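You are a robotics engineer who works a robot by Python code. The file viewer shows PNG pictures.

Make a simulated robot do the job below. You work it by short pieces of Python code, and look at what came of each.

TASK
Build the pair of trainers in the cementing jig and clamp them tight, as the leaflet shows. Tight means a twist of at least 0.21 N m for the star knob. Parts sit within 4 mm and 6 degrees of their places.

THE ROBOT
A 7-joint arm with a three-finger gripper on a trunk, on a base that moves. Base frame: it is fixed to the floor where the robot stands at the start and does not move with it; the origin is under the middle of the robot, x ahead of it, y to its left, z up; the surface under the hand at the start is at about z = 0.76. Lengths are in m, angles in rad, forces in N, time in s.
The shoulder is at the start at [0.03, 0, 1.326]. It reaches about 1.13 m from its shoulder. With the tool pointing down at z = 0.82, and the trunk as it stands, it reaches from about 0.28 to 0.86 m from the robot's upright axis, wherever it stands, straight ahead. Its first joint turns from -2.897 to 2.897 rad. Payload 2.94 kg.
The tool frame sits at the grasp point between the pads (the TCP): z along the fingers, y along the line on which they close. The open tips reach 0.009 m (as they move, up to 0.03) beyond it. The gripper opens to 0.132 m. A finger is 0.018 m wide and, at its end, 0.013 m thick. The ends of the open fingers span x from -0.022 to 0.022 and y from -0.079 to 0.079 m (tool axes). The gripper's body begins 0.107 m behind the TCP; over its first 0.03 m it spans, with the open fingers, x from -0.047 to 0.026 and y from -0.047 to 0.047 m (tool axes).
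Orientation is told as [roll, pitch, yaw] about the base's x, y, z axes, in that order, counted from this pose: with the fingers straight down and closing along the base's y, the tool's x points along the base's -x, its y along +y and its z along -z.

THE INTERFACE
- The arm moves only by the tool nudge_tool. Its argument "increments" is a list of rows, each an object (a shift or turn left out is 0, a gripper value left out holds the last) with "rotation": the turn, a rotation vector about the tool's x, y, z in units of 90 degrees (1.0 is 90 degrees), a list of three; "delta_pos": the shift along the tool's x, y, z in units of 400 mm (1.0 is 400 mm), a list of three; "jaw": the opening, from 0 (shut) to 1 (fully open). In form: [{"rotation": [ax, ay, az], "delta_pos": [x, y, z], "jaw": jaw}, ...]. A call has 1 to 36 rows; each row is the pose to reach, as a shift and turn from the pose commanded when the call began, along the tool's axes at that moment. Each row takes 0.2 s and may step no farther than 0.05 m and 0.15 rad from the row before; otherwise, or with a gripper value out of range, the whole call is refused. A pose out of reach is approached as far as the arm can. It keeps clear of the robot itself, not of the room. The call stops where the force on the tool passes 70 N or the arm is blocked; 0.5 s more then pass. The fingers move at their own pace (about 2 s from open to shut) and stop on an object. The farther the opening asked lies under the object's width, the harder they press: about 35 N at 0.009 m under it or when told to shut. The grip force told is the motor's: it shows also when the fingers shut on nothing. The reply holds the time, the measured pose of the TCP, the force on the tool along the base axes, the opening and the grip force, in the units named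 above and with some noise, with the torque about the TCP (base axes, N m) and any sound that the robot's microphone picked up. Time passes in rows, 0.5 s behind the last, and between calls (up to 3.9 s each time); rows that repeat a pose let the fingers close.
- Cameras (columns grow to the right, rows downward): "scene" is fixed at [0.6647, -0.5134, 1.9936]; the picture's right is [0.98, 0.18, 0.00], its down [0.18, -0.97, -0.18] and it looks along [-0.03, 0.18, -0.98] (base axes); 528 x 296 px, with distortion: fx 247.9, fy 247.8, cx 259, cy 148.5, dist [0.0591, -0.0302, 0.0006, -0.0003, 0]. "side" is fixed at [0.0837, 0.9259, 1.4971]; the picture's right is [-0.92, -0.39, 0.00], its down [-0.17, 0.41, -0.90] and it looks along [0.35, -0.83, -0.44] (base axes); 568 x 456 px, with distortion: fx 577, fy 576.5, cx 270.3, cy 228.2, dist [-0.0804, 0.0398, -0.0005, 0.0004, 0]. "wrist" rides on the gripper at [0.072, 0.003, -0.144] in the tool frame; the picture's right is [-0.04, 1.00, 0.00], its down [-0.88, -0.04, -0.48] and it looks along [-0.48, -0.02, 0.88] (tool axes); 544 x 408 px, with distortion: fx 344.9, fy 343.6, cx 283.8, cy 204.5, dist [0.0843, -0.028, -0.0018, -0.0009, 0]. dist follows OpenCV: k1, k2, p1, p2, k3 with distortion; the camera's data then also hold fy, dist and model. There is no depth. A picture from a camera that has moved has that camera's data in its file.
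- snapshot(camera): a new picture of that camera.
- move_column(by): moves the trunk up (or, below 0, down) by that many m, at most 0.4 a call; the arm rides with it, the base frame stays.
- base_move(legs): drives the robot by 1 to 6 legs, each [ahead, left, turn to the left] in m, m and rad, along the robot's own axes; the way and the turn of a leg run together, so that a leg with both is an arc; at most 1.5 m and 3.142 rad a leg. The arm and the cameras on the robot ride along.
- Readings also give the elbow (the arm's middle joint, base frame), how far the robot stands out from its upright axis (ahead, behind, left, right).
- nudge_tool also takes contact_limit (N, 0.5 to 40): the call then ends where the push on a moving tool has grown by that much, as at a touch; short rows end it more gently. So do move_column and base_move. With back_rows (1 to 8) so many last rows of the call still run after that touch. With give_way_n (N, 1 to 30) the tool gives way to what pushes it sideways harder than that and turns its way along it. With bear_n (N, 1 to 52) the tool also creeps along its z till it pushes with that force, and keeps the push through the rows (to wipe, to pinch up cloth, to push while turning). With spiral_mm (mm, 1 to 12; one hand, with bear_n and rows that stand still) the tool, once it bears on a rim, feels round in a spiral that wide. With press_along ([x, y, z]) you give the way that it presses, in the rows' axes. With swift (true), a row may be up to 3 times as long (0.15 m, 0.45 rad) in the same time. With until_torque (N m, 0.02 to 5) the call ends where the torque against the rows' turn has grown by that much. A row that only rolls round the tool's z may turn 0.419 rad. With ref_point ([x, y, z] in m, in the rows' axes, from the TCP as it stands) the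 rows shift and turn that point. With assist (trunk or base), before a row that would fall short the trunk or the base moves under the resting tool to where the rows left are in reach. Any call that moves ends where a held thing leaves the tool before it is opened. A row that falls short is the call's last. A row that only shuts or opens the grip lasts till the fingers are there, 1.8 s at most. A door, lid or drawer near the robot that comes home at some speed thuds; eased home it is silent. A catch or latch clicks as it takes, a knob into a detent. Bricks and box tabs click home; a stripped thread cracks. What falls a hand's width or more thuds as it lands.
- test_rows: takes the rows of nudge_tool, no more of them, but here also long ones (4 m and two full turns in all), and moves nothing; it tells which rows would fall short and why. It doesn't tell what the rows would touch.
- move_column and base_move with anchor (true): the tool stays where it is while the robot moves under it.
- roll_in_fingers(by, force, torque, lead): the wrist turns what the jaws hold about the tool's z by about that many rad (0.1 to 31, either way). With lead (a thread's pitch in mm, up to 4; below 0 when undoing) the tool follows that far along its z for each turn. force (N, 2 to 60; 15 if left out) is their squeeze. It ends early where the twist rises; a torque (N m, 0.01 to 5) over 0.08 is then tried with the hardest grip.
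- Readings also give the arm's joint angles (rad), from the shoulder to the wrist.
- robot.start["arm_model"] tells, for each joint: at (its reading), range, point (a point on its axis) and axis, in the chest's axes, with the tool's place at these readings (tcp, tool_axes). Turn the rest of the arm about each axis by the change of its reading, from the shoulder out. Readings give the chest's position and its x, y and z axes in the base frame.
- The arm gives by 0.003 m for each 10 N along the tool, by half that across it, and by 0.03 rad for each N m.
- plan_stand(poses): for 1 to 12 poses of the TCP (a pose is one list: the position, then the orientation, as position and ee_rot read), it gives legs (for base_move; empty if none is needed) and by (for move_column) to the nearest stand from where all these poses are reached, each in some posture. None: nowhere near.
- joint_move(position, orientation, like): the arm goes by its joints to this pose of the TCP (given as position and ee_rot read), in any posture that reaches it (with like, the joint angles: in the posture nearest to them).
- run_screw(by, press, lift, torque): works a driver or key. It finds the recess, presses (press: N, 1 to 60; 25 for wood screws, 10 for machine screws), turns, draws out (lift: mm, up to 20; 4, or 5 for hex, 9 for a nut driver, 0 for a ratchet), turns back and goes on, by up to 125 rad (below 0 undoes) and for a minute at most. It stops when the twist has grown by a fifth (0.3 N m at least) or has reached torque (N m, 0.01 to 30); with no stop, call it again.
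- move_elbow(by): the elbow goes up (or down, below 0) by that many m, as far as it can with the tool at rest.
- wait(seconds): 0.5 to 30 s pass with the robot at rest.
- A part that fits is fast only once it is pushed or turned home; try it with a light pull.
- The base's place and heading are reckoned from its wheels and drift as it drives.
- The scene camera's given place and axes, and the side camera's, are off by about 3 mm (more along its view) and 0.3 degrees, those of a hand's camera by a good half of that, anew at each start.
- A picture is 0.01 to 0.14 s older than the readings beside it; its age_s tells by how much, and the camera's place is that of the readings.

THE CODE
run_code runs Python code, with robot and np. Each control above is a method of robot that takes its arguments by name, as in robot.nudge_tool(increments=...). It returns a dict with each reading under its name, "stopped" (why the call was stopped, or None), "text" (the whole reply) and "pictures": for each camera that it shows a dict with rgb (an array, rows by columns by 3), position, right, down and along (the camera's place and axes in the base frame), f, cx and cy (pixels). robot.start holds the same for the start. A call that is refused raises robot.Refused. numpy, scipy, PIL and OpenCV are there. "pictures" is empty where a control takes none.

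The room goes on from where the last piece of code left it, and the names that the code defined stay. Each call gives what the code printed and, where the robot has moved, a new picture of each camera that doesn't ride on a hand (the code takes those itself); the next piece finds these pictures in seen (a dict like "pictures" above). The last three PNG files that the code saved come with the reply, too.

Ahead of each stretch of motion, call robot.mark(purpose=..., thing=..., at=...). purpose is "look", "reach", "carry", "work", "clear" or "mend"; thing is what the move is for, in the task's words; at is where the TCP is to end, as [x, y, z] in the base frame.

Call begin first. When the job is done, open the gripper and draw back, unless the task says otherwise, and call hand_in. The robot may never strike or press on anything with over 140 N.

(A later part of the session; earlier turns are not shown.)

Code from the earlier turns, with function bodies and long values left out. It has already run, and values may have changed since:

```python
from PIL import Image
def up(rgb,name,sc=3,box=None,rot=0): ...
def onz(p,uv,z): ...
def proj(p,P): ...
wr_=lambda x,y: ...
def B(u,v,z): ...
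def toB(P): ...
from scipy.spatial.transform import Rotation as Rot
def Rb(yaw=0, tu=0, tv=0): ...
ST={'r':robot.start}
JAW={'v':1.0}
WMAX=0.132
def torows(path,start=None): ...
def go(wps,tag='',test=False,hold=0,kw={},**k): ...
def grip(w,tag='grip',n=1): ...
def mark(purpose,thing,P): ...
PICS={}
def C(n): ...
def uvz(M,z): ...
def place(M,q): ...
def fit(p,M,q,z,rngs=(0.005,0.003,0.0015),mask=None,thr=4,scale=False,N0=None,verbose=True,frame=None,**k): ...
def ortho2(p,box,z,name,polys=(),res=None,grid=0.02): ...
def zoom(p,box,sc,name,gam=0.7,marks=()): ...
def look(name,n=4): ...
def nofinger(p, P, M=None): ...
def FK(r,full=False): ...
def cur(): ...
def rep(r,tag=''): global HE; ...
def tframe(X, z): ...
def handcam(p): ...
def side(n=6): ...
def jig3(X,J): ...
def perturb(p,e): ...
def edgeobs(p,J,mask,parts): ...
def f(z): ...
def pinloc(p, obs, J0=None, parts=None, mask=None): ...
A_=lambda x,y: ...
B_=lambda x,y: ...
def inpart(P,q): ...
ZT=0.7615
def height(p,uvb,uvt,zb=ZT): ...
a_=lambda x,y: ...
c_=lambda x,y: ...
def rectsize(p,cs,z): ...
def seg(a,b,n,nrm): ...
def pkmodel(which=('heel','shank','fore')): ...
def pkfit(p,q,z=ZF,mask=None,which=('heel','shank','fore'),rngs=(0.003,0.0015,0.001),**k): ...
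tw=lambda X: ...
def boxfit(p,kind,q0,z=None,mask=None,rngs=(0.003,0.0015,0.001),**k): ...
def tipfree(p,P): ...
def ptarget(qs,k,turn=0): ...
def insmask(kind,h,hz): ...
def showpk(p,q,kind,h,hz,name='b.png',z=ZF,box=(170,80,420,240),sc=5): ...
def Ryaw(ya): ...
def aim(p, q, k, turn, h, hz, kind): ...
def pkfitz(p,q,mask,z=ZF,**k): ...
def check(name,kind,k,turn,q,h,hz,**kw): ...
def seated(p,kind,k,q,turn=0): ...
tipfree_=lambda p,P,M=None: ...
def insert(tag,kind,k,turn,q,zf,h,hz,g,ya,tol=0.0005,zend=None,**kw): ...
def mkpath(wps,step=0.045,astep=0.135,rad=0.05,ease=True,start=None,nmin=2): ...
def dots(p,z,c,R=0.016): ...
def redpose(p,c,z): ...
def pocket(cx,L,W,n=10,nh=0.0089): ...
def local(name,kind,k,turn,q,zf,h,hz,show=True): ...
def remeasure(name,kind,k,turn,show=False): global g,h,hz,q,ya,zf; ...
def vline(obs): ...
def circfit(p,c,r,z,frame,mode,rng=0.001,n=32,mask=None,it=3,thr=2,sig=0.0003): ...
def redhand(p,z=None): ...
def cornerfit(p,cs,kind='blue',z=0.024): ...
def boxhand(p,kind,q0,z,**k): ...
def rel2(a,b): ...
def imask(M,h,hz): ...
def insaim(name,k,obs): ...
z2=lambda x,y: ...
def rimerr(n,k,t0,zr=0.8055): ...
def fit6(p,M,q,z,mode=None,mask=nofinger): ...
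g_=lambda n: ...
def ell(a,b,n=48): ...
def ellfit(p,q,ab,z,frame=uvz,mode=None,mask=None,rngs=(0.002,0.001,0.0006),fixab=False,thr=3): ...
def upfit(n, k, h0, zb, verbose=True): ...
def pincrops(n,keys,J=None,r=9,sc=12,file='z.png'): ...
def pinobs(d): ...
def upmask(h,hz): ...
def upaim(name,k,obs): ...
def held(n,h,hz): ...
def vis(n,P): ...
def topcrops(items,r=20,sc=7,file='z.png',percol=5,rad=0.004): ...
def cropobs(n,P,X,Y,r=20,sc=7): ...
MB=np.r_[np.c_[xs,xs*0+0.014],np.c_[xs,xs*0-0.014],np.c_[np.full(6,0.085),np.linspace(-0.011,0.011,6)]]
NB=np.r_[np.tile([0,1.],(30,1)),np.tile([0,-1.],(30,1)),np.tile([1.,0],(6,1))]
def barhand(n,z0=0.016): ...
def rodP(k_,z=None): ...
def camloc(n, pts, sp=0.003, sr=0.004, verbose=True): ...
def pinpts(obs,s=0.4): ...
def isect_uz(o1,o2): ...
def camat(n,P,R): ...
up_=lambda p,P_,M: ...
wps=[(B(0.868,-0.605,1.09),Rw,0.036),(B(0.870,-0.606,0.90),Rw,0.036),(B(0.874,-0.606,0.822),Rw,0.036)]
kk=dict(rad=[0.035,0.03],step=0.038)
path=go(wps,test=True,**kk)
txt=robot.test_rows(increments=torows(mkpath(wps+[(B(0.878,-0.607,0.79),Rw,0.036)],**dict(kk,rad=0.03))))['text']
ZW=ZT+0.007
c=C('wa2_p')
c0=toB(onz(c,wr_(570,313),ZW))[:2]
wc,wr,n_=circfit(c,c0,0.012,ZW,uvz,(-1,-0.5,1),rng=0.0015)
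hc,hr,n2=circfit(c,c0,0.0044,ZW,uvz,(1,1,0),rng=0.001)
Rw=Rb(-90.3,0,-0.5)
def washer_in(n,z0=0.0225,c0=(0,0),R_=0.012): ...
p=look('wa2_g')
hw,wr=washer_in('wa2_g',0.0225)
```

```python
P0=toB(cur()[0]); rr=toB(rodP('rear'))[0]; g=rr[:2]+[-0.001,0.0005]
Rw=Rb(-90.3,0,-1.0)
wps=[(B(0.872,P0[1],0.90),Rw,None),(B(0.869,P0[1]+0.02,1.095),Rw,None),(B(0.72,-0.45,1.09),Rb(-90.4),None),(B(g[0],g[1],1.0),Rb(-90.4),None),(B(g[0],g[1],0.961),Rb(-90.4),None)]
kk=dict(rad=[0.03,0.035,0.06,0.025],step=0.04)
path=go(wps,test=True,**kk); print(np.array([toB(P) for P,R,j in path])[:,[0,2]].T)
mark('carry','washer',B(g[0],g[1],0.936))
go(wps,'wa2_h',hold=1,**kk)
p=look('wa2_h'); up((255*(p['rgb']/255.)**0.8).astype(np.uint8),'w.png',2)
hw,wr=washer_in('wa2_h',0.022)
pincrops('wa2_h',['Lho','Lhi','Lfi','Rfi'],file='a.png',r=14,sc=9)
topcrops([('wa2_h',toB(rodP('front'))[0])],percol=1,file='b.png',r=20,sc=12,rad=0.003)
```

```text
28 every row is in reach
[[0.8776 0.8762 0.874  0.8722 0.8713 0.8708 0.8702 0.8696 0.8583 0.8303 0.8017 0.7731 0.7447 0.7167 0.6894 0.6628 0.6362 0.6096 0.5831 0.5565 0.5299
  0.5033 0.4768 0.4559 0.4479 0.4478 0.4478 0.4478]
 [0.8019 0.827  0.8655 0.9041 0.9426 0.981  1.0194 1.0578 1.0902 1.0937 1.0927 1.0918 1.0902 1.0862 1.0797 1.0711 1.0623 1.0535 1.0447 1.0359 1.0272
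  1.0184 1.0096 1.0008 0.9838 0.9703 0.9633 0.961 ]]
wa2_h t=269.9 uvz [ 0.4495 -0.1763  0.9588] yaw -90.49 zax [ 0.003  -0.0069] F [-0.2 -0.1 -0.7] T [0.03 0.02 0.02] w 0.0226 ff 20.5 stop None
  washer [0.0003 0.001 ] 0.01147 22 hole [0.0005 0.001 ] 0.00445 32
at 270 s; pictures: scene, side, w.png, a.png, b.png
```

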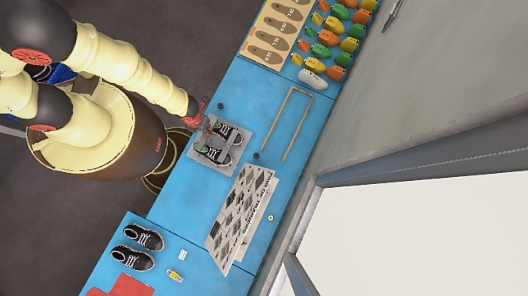

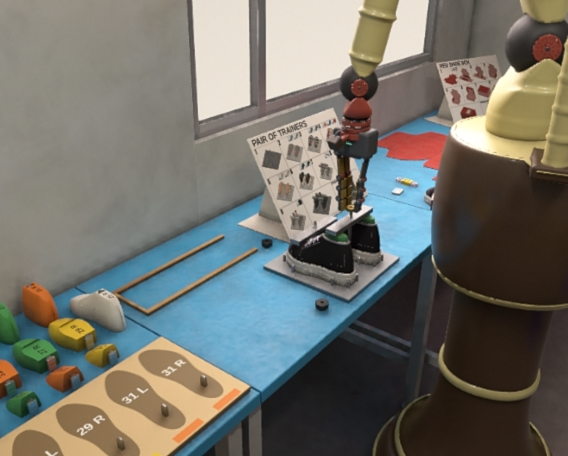

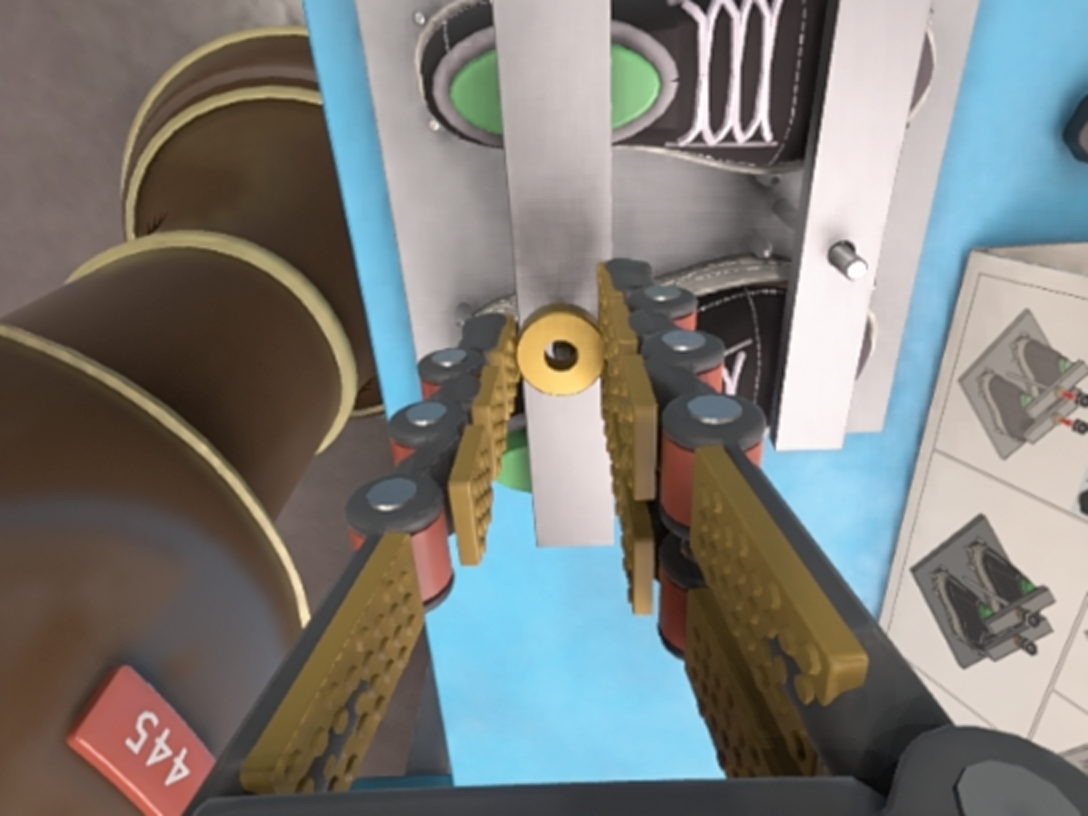

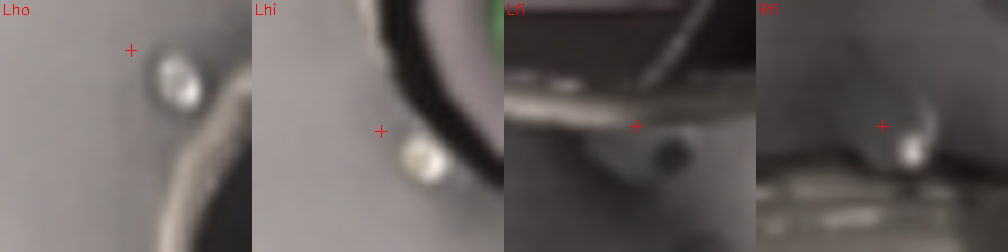

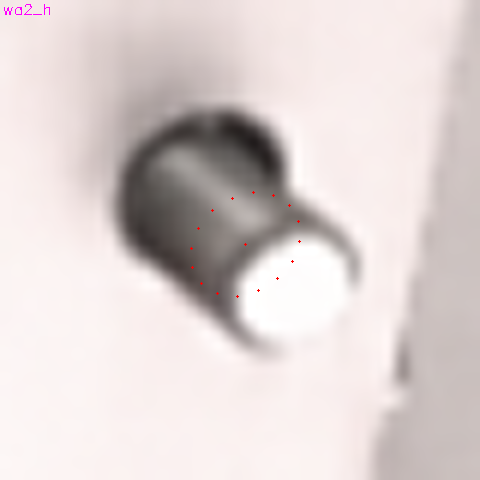

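```python
obs=pinobs({'Lho':(180,81),'Lhi':(424,158),'Lfi':(672,156),'Rfi':(912,150)})
pts=pinpts(obs)+[(rodP('front'),cropobs('wa2_h',toB(rodP('front'))[0],294,290,r=20,sc=12)[1],0.4)]
P,R=camloc('wa2_h',pts,sp=0.005,sr=0.004)
hole=P+R@tframe(np.array([0.0004,0.001]),0.029); err=toB(rodP('rear')-hole); print(toB(hole),err*1000, Rot.from_matrix(R@Rb().T).as_euler('zxy',degrees=True))
c=camat('wa2_h',P,R)
# rear bar relative to the rod, from the picture taken when it was let go
hb=handcam(PICS['bar2_o']); qb_=fit(hb,MB,[0.001,0.0005,0],0.0165,N0=NB,mask=nofinger,frame=tframe,rngs=(0.001,))
rt=circfit(hb,[0.0,0.0003],0.003,-0.003,tframe,(-1,-1,-1),rng=0.003); print('rod in hand',rt,'bar',qb_)
relrod=rel2(qb_,np.r_[rt[0],0])[:2]; print(relrod)
ht=handcam(PICS['wa2_h']); zbar=toB(P)[2]-0.9065
qn=fit(ht,MB,[0,0.001,0],zbar,N0=NB,mask=lambda p,P_,M:nofinger(p,P_)&((M[:,0]>0.04)|(M[:,0]<-0.02)),frame=tframe,scale='s',rngs=(0.004,0.002,0.001))
qn=fit(ht,MB,qn[:3],zbar,N0=NB,mask=lambda p,P_,M:nofinger(p,P_)&((M[:,0]>0.04)|(M[:,0]<-0.02)),frame=tframe,rngs=(0.001,))
print('rod by bar, hand frame',place(relrod[None],qn))
zoom(PICS['wa2_h'],(250,145,310,205),14,'z.png',marks=proj(c,uvz(ell(0.003,0.003,24)+toB(rodP('rear'))[0][:2],0.9268)))
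```

```text
shift mm [-3.17  2.63  0.34] rot [-0.0006  0.0012  0.003 ] res [-0.1  0.2  0.   0.1 -0.4 -0.5  0.2  0.4  0.2 -0.1] sd mm [0.53 0.57 0.5 ]
[ 0.4473 -0.1743  0.9301] [[ 1.4537 -3.492  -3.3367]] [-90.3177  -0.4393   0.0139]
  fit [ 0.0015  0.0005 -0.097 ] n 66 inl 66 rms 0.19
rod in hand (array([-0.0002,  0.0006]), np.float64(0.0029531636323083164), 32) bar [ 0.0015  0.0005 -0.097 ]
[-0.0017  0.0001]
  fit [ 0.0044  0.0021 -0.2428  0.0008] n 34 inl 34 rms 0.18
  fit [ 0.0045  0.0021 -0.2506] n 34 inl 34 rms 0.18
rod by bar, hand frame [[0.0028 0.0022]]
at 270 s; pictures: z.png
```

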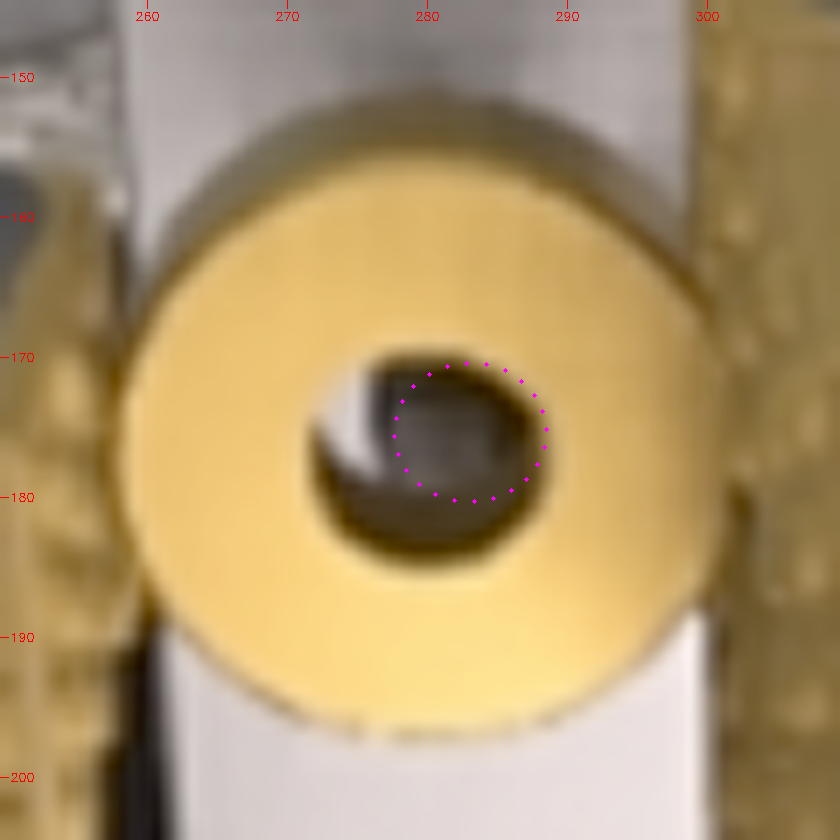

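```python
P0=toB(cur()[0]); a=P0[:2]+[0.0013,-0.0032]
go([(B(a[0],a[1],P0[2]-0.0005),None,None),(B(a[0],a[1],0.932),None,None)],'wa2_i',step=0.003,ease=False,rad=0.0005,kw=dict(contact_limit=5))
p=look('wa2_i'); up((255*(p['rgb']/255.)**0.8).astype(np.uint8),'w.png',2)
hw,wr=washer_in('wa2_i',0.022)
zoom(p,(240,140,320,215),11,'z.png')
```

```text
wa2_i t=272.3 uvz [ 0.4503 -0.1795  0.9379] yaw -90.36 zax [ 0.0005 -0.0068] F [-0.   0.5  1.8] T [-0.02  0.    0.02] w 0.0226 ff 20.5 stop stopped in row 10: the force on the tool changed by as much as was asked; the commanded pose now lies on the row's line, as far along as the tool got
    ["stopped in row 10: the force on the tool changed by as much as was asked; the commanded pose now lies on the row's line, as far along as the tool got"]
  washer [0.0004 0.001 ] 0.0115 22 hole [0.0005 0.0011] 0.00459 25
at 272 s; pictures: scene, side, w.png, z.png
```

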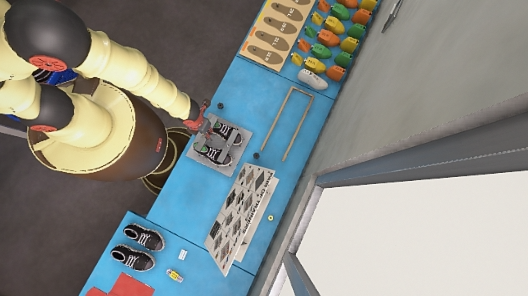

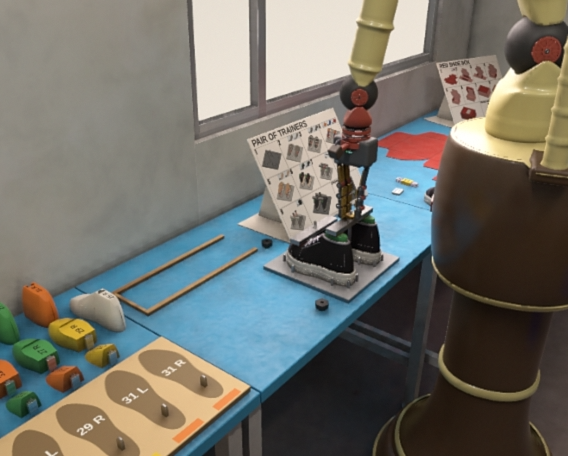

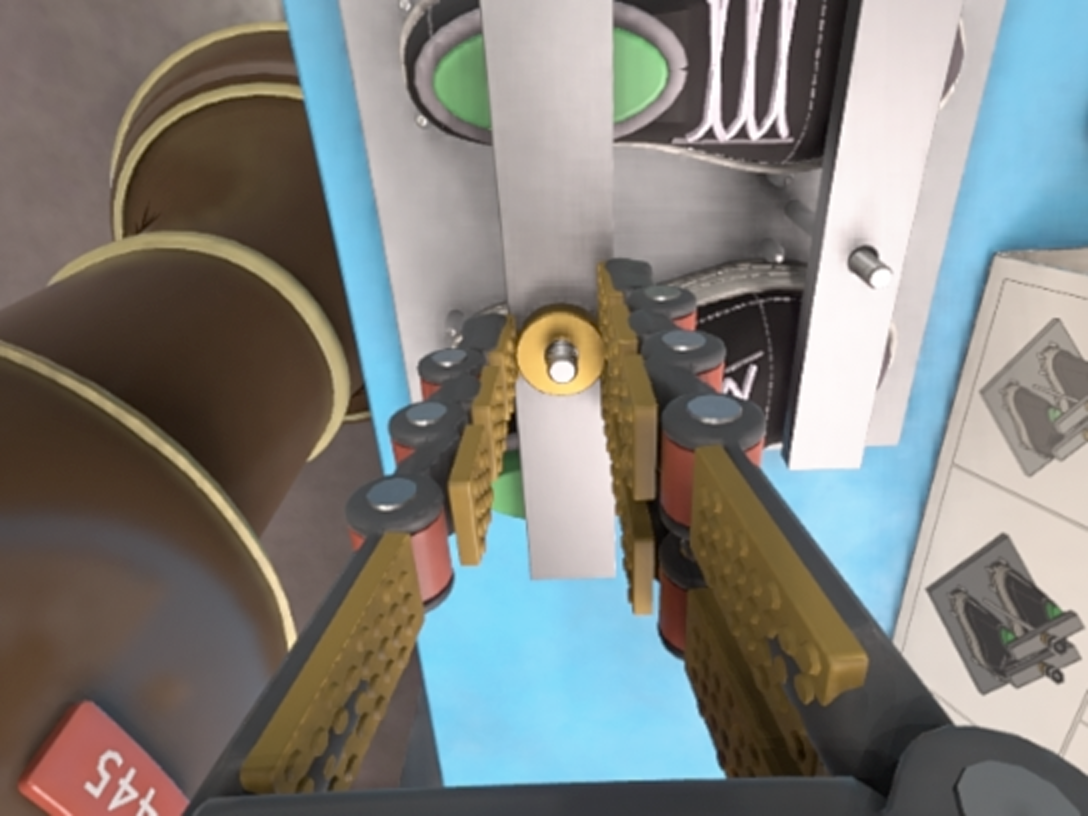

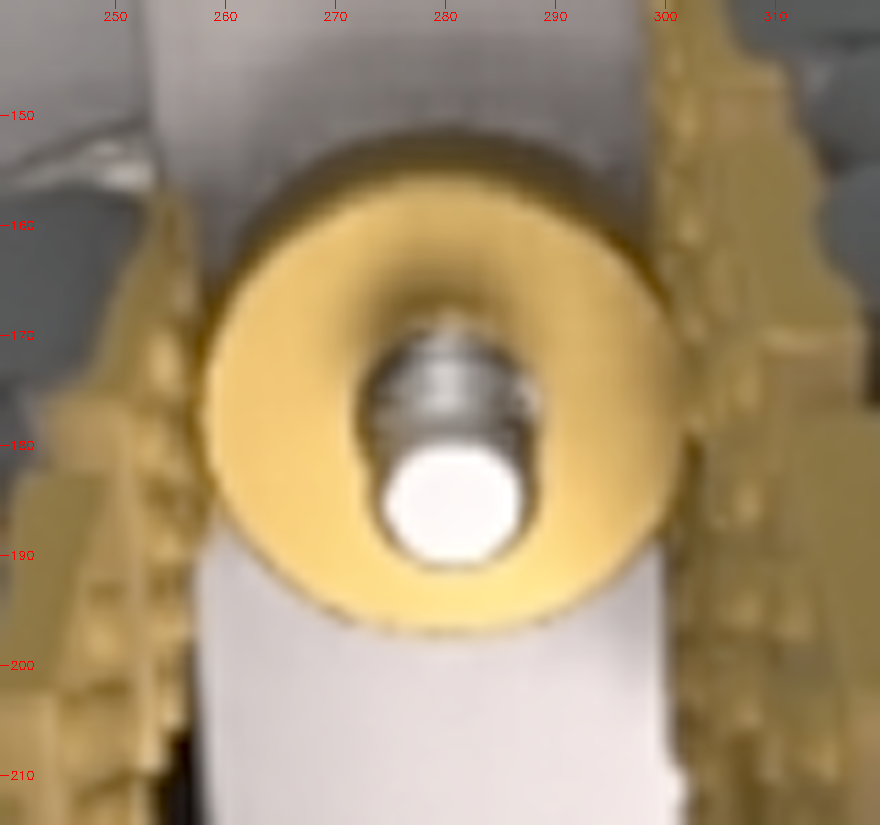

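```python
P0=toB(cur()[0]); mark('clear','washer',B(P0[0],P0[1],0.98))
grip(0.033,'wa2_o')
p=look('wa2_o'); hw,wr=washer_in('wa2_o',0.0235); zoom(p,(240,140,320,215),8,'z.png')
Rw=Rb(-90.3,0,-1.5)
wps=[(B(P0[0],P0[1],0.995),None,0.033),(B(0.70,-0.33,1.09),Rw,0.033),(B(0.868,-0.394,1.092),Rw,0.033),(B(0.869,-0.395,0.90),Rw,0.033),(B(0.874,-0.395,0.822),Rw,0.033)]
kk=dict(rad=[0.025,0.06,0.035,0.03],step=0.04)
path=go(wps,test=True,**kk); print(np.array([toB(P) for P,R,j in path])[:,[0,2]].T)
if abs(wr-0.0116)<0.0005:
    mark('reach','washer',B(0.876,-0.395,0.791))
    go(wps,'wa1_p',**kk)
    p=look('wa1_p'); up(p['rgb'],'w.png',2)
```

```text
wa2_o t=273.3 uvz [ 0.4505 -0.1798  0.9385] yaw -90.36 zax [ 0.0001 -0.0078] F [ 0.3  0.1 -0.3] T [ 0.02  0.04 -0.01] w 0.0323 ff 0.1 stop None
    ['mean force: [-0.06, 0.34, -0.24]']
  washer [0.0006 0.001 ] 0.01156 32 hole [0.0007 0.001 ] 0.00464 23
24 every row is in reach
[[0.4505 0.4507 0.4726 0.505  0.5375 0.5699 0.6024 0.6348 0.6675 0.702  0.7381 0.7753 0.8125 0.8495 0.8682 0.8684 0.8686 0.8688 0.8695 0.8711 0.8725
  0.8734 0.8738 0.874 ]
 [0.9504 0.9763 1.0035 1.0158 1.0282 1.0405 1.0529 1.0652 1.0771 1.0856 1.09   1.0909 1.0913 1.0896 1.0585 1.0187 0.9788 0.939  0.8991 0.8673 0.8455
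  0.8315 0.8244 0.822 ]]
wa1_p t=279.2 uvz [ 0.8726 -0.3971  0.8204] yaw -90.42 zax [0.0256 0.0026] F [0.3 0.2 0.2] T [ 0.02 -0.    0.02] w 0.0323 ff 0.1 stop None
at 279 s; pictures: scene, side, z.png, w.png
```

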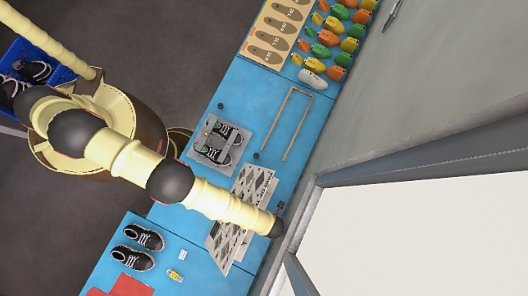

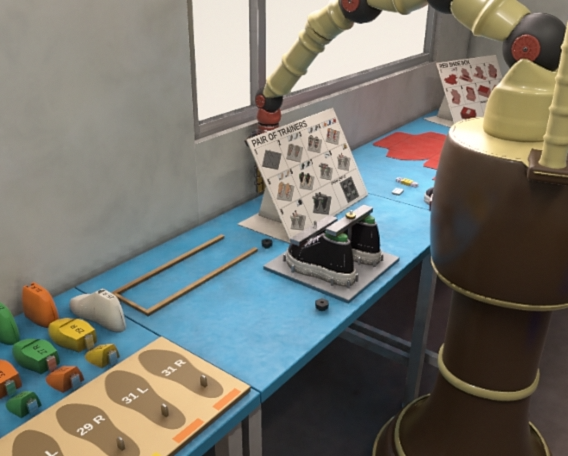

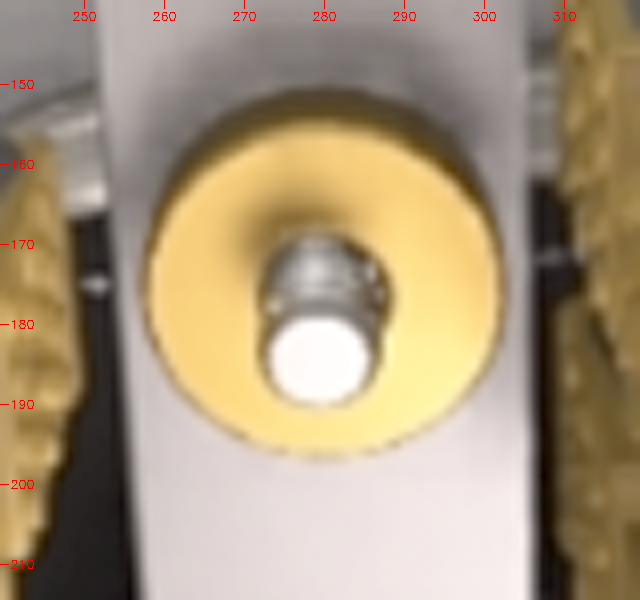

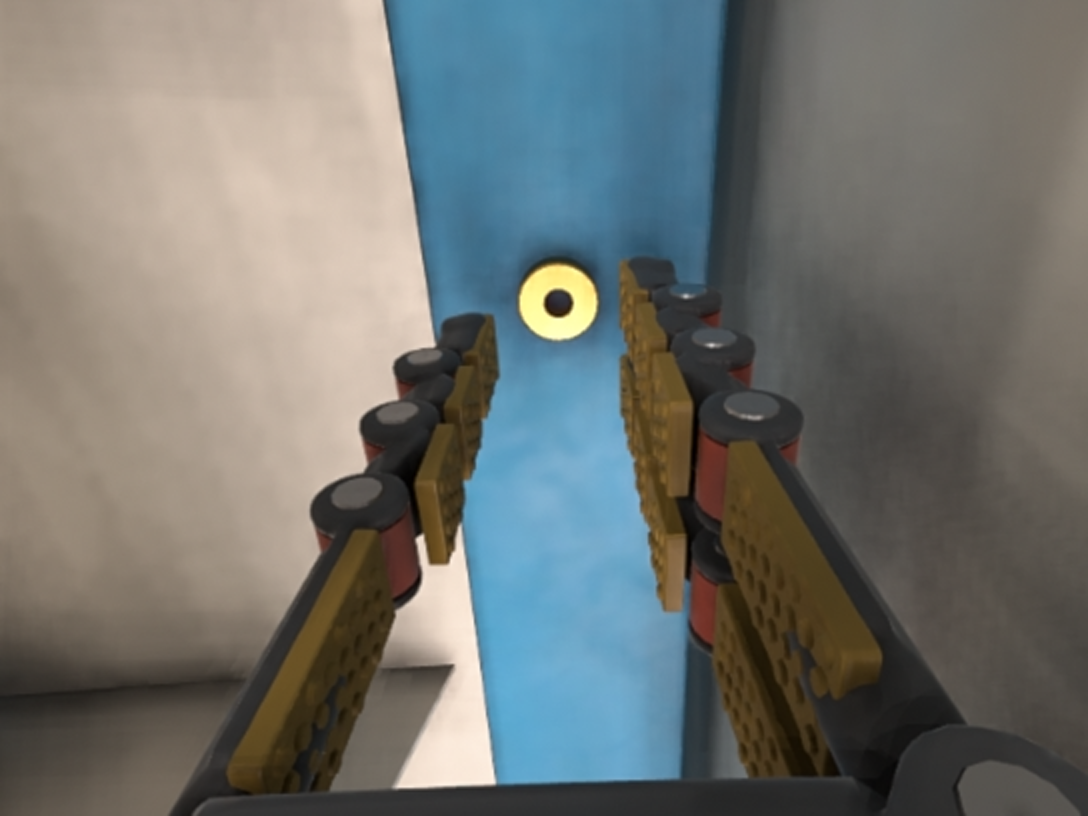

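```python
c=C('wa1_p'); c0=toB(onz(c,wr_(558,301),ZW))[:2]
wc,wr,n_=circfit(c,c0,0.012,ZW,uvz,(-1,-0.5,1),rng=0.0015); print(wc,wr)
Rw=Rb(-90.3,0,-0.3)
go([(B(wc[0]-0.0008,wc[1],0.7905),Rw,0.033)],'wa1_d',step=0.012,hold=1,kw=dict(contact_limit=4))
look('wa1_d'); hw,wr=washer_in('wa1_d',toB(cur()[0])[2]-ZW)
if abs(hw[0])<0.002 and abs(hw[1])<0.0035:
    grip(0.016,'wa1_g')
    p=look('wa1_g'); up(p['rgb'],'w.png',2)
    hw,wr=washer_in('wa1_g',0.022)
```

```text
[ 0.8742 -0.3936] 0.011726698072659584
wa1_d t=281.2 uvz [ 0.8733 -0.3909  0.7909] yaw -90.44 zax [0.0099 0.0019] F [-0.5 -0.1 -0.2] T [ 0.01 -0.03  0.02] w 0.0323 ff 0.1 stop None
  washer [0.002  0.0012] 0.0117 32 hole [0.0021 0.0013] 0.00442 32
at 281 s; pictures: scene, side
```

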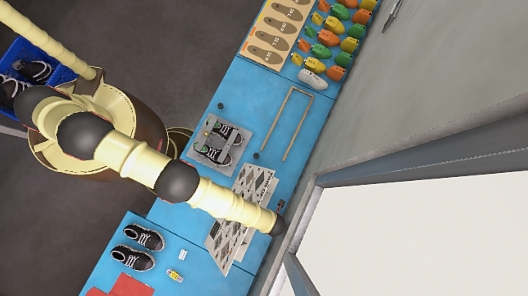

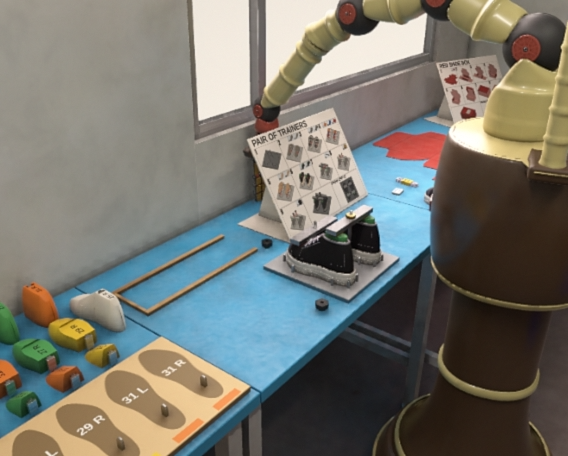

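```python
j=0.016/WMAX; j1=0.028/WMAX
r=robot.nudge_tool(increments=[{'delta_pos':[-0.0018/0.4,0,0],'jaw':j1},{'delta_pos':[-0.0018/0.4,0,0],'jaw':j1},{'delta_pos':[-0.0018/0.4,0,0],'jaw':j}]); JAW['v']=j; rep(r,'wa1_g')
p=look('wa1_g'); up(p['rgb'],'w.png',2)
hw,wr=washer_in('wa1_g',0.0222)
```

```text
wa1_g t=282.7 uvz [ 0.8746 -0.3941  0.7918] yaw -90.38 zax [0.0065 0.0031] F [-0.3  0.5  0.8] T [-0.01  0.02  0.01] w 0.0225 ff 20.5 stop None
    ['mean force: [-0.05, 0.11, -0.19]']
  washer [-0.0011  0.001 ] 0.01164 22 hole [-0.0011  0.0011] 0.0044 32
at 283 s; pictures: scene, side, w.png
```

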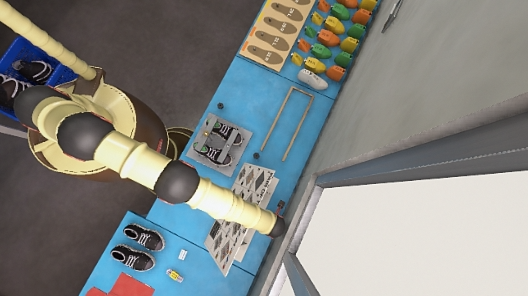

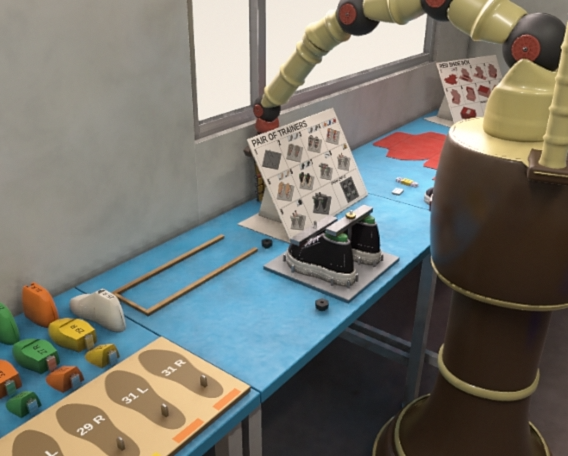

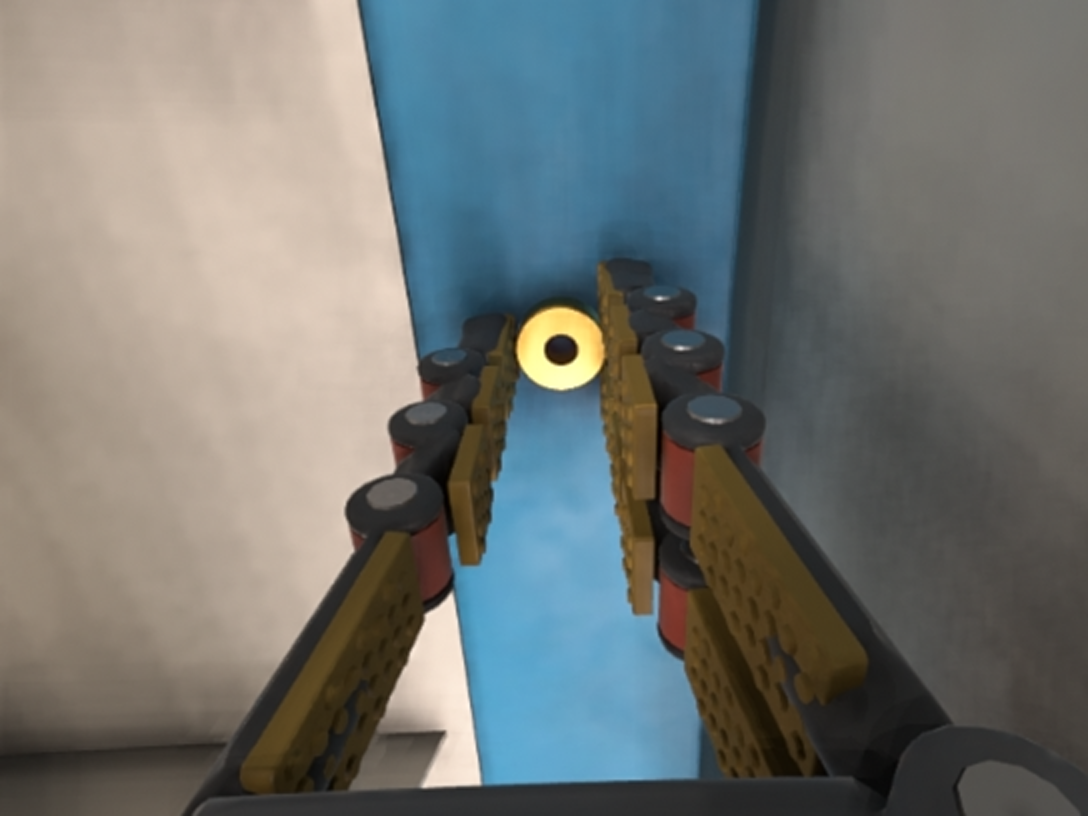

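```python
P0=toB(cur()[0]); g=np.array([0.5504,-0.1815])
Rw=Rb(-90.3,0,-1.0)
wps=[(B(0.871,P0[1],0.90),Rw,None),(B(0.869,P0[1]+0.02,1.095),Rw,None),(B(0.72,-0.28,1.09),Rb(-90.4),None),(B(g[0],g[1],0.98),Rb(-90.4),None),(B(g[0],g[1],0.9025),Rb(-90.4),None)]
kk=dict(rad=[0.03,0.035,0.06,0.04],step=0.04)
mark('carry','washer',B(g[0],g[1],0.879))
go(wps,'wa1_h',hold=1,**kk)
p=look('wa1_h'); up((255*(p['rgb']/255.)**0.8).astype(np.uint8),'w.png',2)
hw,wr=washer_in('wa1_h',0.0226)
pincrops('wa1_h',['Lti','Lto','Rsi','Lsi'],file='a.png',r=12,sc=10)
zoom(p,(250,145,310,205),14,'z.png')
```

```text
wa1_h t=288.4 uvz [ 0.5487 -0.181   0.9015] yaw -90.43 zax [-0.005  -0.0025] F [ 0.4  0.5 -0.5] T [0.01 0.01 0.02] w 0.0225 ff 20.4 stop None
  washer [-0.001  0.001] 0.01148 22 hole [-0.0009  0.0011] 0.00445 32
at 288 s; pictures: scene, side, w.png, a.png, z.png
```

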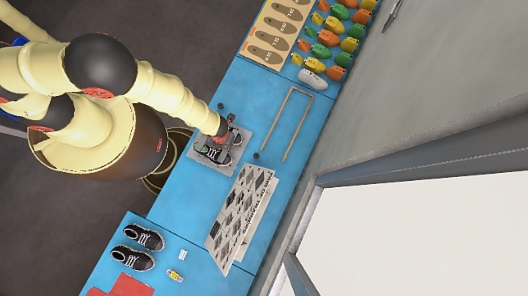

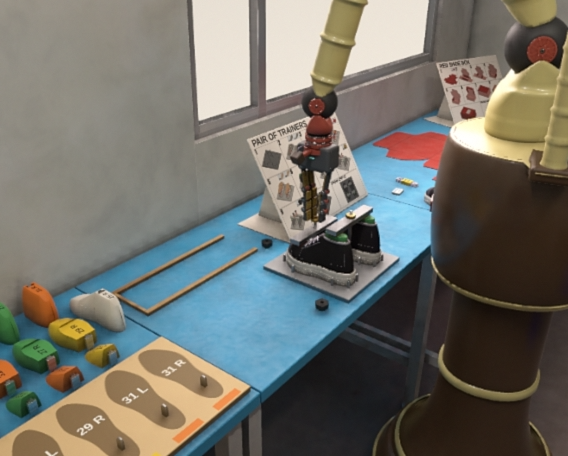

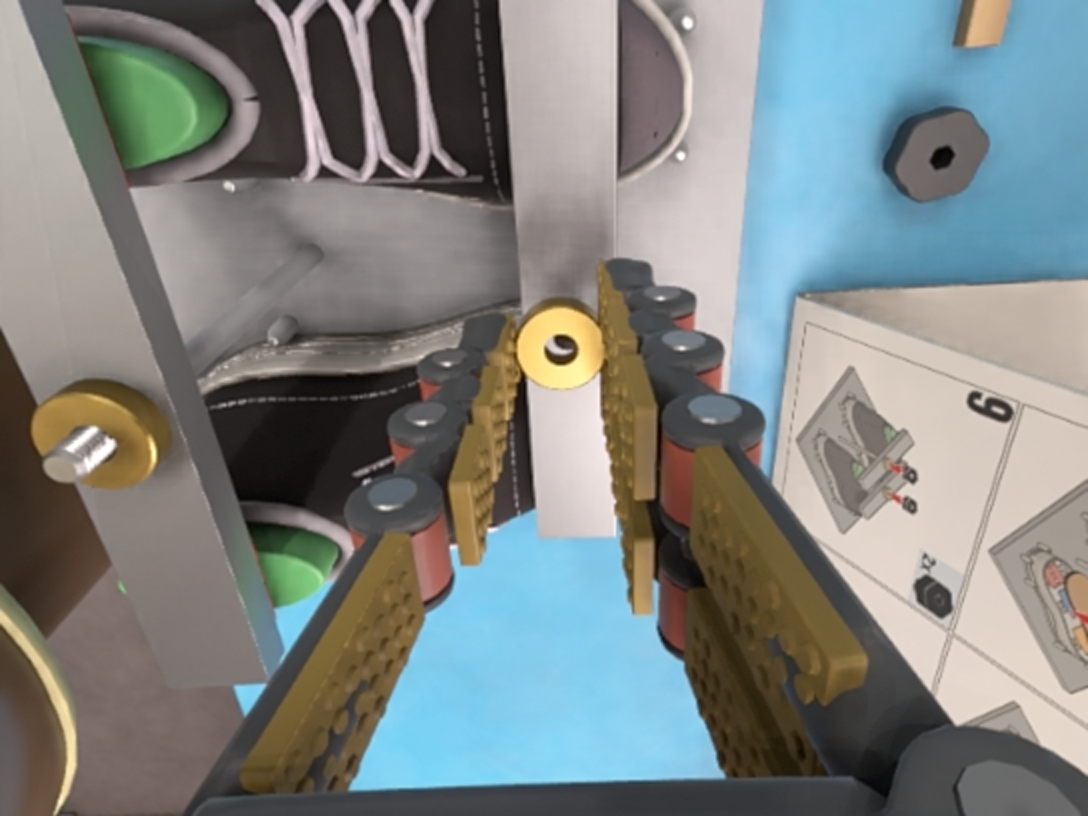

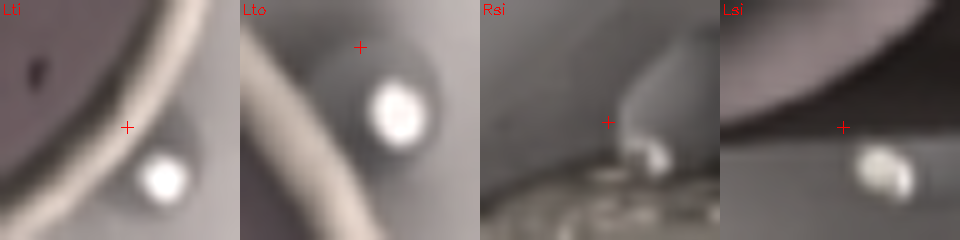

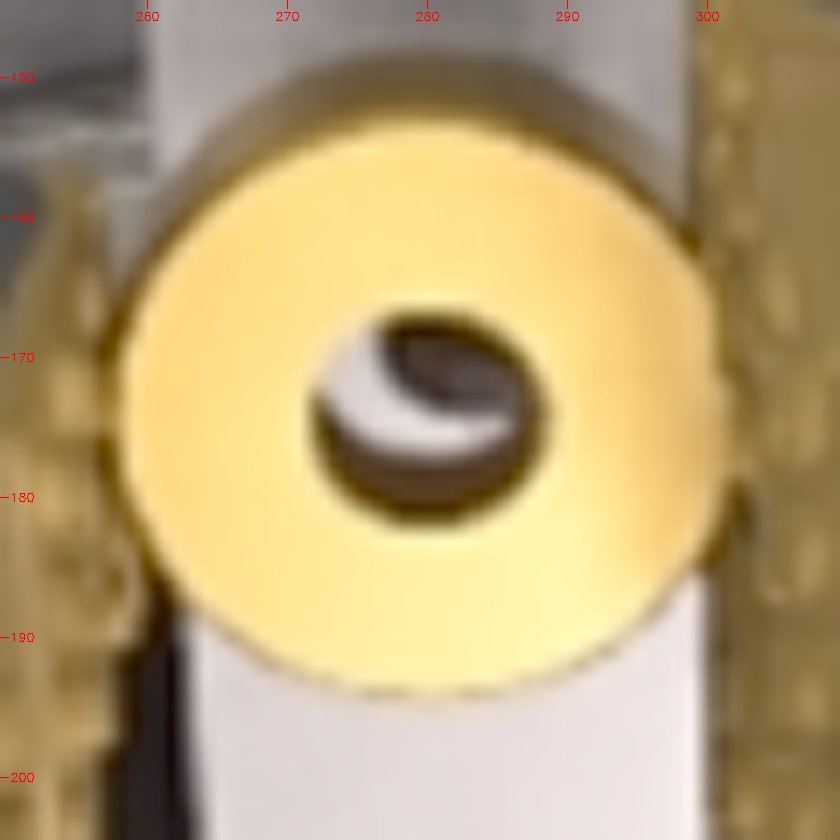

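```python
obs=pinobs({'Lti':(163,180),'Lto':(398,114),'Rsi':(647,157),'Lsi':(885,174)})
pts=pinpts(obs)+[(rodP('rear'),np.array(wr_(59,468)),0.7)]
P,R=camloc('wa1_h',pts,sp=0.005,sr=0.004)
hole=P+R@tframe(np.array([-0.0009,0.001]),0.0296); err=toB(rodP('front')-hole); print(toB(hole),err*1000, Rot.from_matrix(R@Rb().T).as_euler('zxy',degrees=True))
c=camat('wa1_h',P,R); rp=toB(rodP('front'))[0]
zoom(PICS['wa1_h'],(260,155,300,195),20,'z.png',gam=0.5,marks=np.r_[proj(c,uvz(ell(0.003,0.003,24)+rp[:2],0.868)),proj(c,uvz(ell(0.004,0.004,48)+rp[:2],0.867))])
```

```text
shift mm [-2.44  3.18 -0.04] rot [ 0.002  -0.0017  0.0034] res [-0.8  0.1 -0.  -0.5 -0.3  0.3  1.3 -0.4 -0.2  0.6] sd mm [0.36 0.24 0.3 ]
[ 0.5472 -0.1769  0.8719] [[ 1.7366 -1.6327 -3.8637]] [-90.2339   0.0171   0.196 ]
at 288 s; pictures: z.png
```

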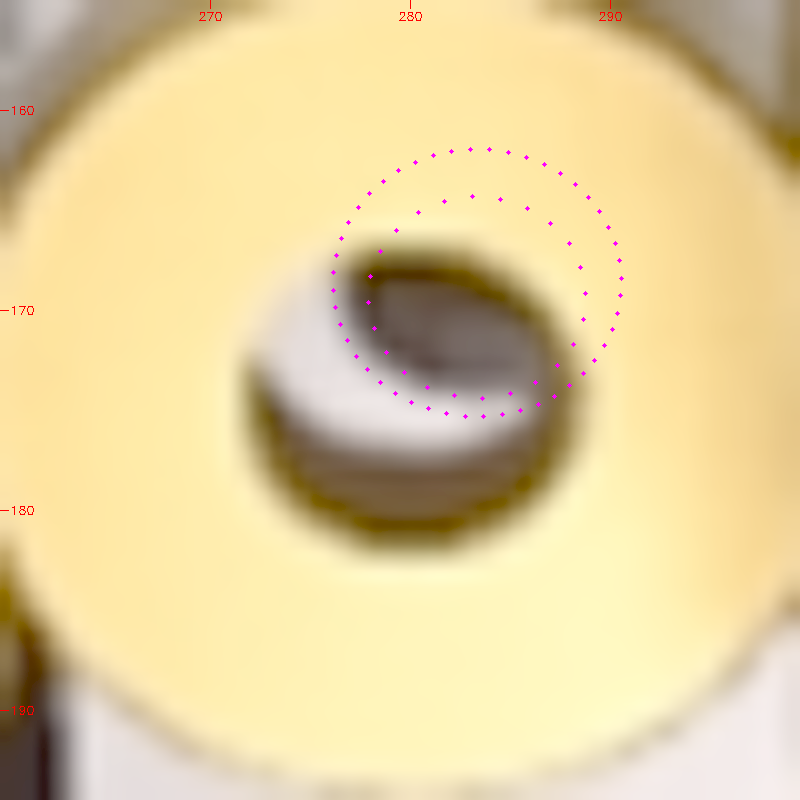

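```python
P0=toB(cur()[0]); a=P0[:2]+[0.0017,-0.0011]
go([(B(a[0],a[1],P0[2]-0.0005),None,None),(B(a[0],a[1],0.874),None,None)],'wa1_i',step=0.003,ease=False,rad=0.0005,kw=dict(contact_limit=5))
p=look('wa1_i'); up((255*(p['rgb']/255.)**0.8).astype(np.uint8),'w.png',2)
hw,wr=washer_in('wa1_i',0.0226)
zoom(p,(240,140,320,215),11,'z.png')
```

```text
wa1_i t=290.8 uvz [ 0.5513 -0.1835  0.8814] yaw -90.43 zax [-0.0046 -0.0024] F [-0.8  1.8 -0.8] T [ 0.04  0.03 -0.02] w 0.0225 ff 20.4 stop stopped in row 9: the force on the tool changed by as much as was asked; the commanded pose now lies on the row's line, as far along as the tool got
    ["stopped in row 9: the force on the tool changed by as much as was asked; the commanded pose now lies on the row's line, as far along as the tool got"]
  washer [-0.001   0.0011] 0.0115 22 hole [-0.0008  0.0008] 0.00476 25
at 291 s; pictures: scene, side, w.png, z.png
```

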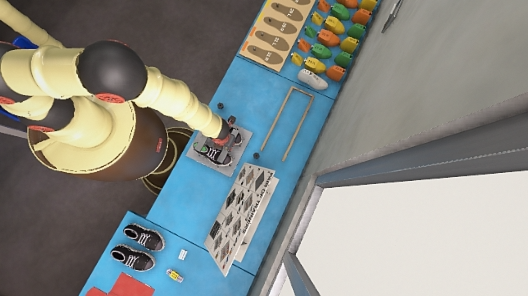

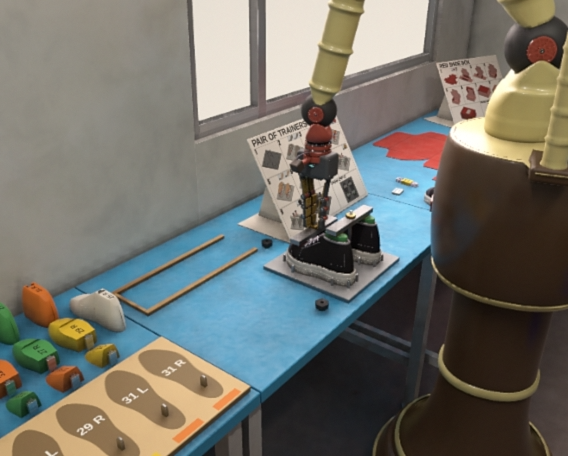

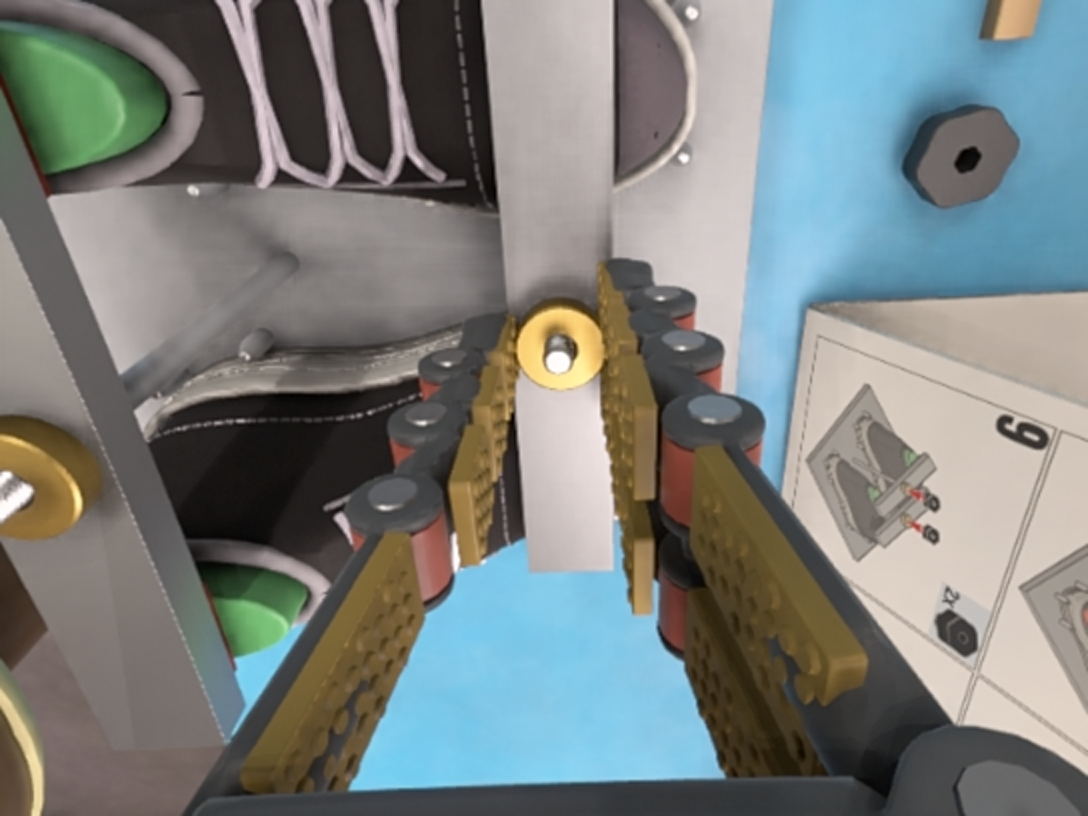

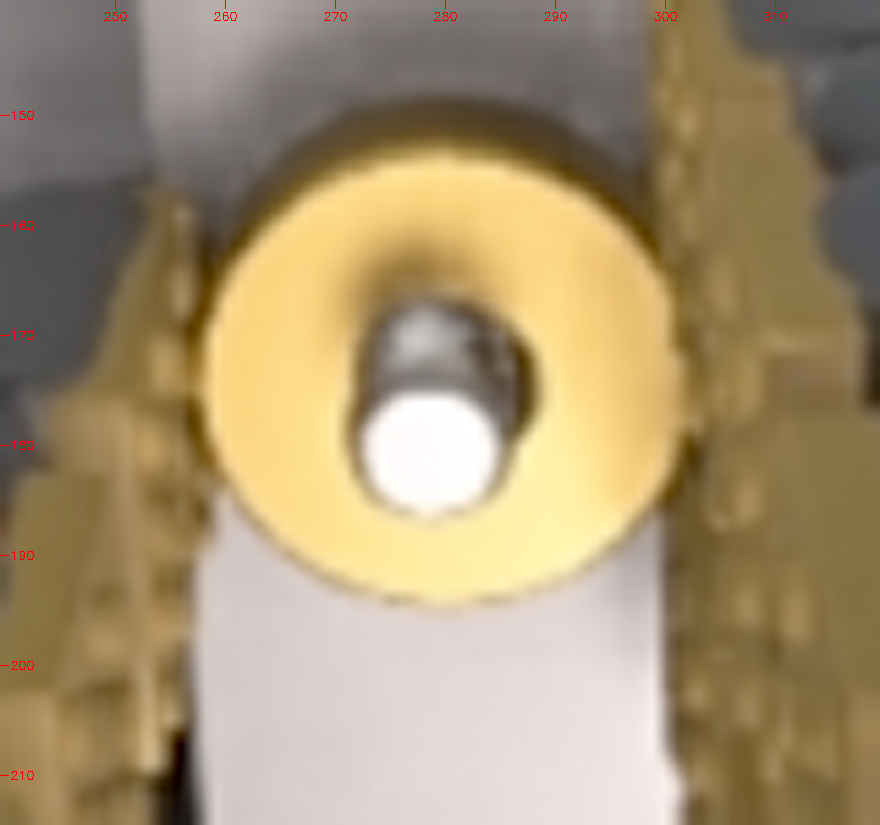

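```python
P0=toB(cur()[0]); mark('clear','washer',B(P0[0],P0[1],0.92))
grip(0.034,'wa1_o')
p=look('wa1_o'); hw,wr=washer_in('wa1_o',0.0255)
Image.fromarray(np.hstack([zoom(p,(240,135,320,215),8,None),zoom(p,(440,40,520,120),8,None,gam=0.5)])).save('z.png')
Image.fromarray(np.hstack([zoom(PICS['bar1_g'],(0,335,72,407),7,None,gam=0.45),zoom(PICS['bar1_p'],(25,303,97,375),7,None,gam=0.45),zoom(PICS['upL_o'],(205,322,277,394),7,None,gam=0.45)])).save('a.png')
Image.fromarray(np.hstack([ortho2(C('wa1_o'),(0.66,0.71,-0.18,-0.13),0.778,None,res=0.0001,grid=0.005),ortho2(C('bar1_o'),(0.66,0.71,-0.18,-0.13),0.778,None,res=0.0001,grid=0.005),ortho2(C('upL_o'),(0.382,0.432,-0.024,0.026),0.778,None,res=0.0001,grid=0.005)])).save('b.png')
```

```text
wa1_o t=291.7 uvz [ 0.5508 -0.1835  0.8814] yaw -90.44 zax [-0.0043 -0.0032] F [-0.9  0.1  0.1] T [-0.01 -0.    0.01] w 0.0344 ff 0.0 stop None
    ['mean force: [-0.22, 0.75, 0.01]']
  washer [-0.0006  0.001 ] 0.01166 32 hole [-0.0004  0.0009] 0.00465 22
at 292 s; pictures: scene, side, z.png, a.png, b.png
```

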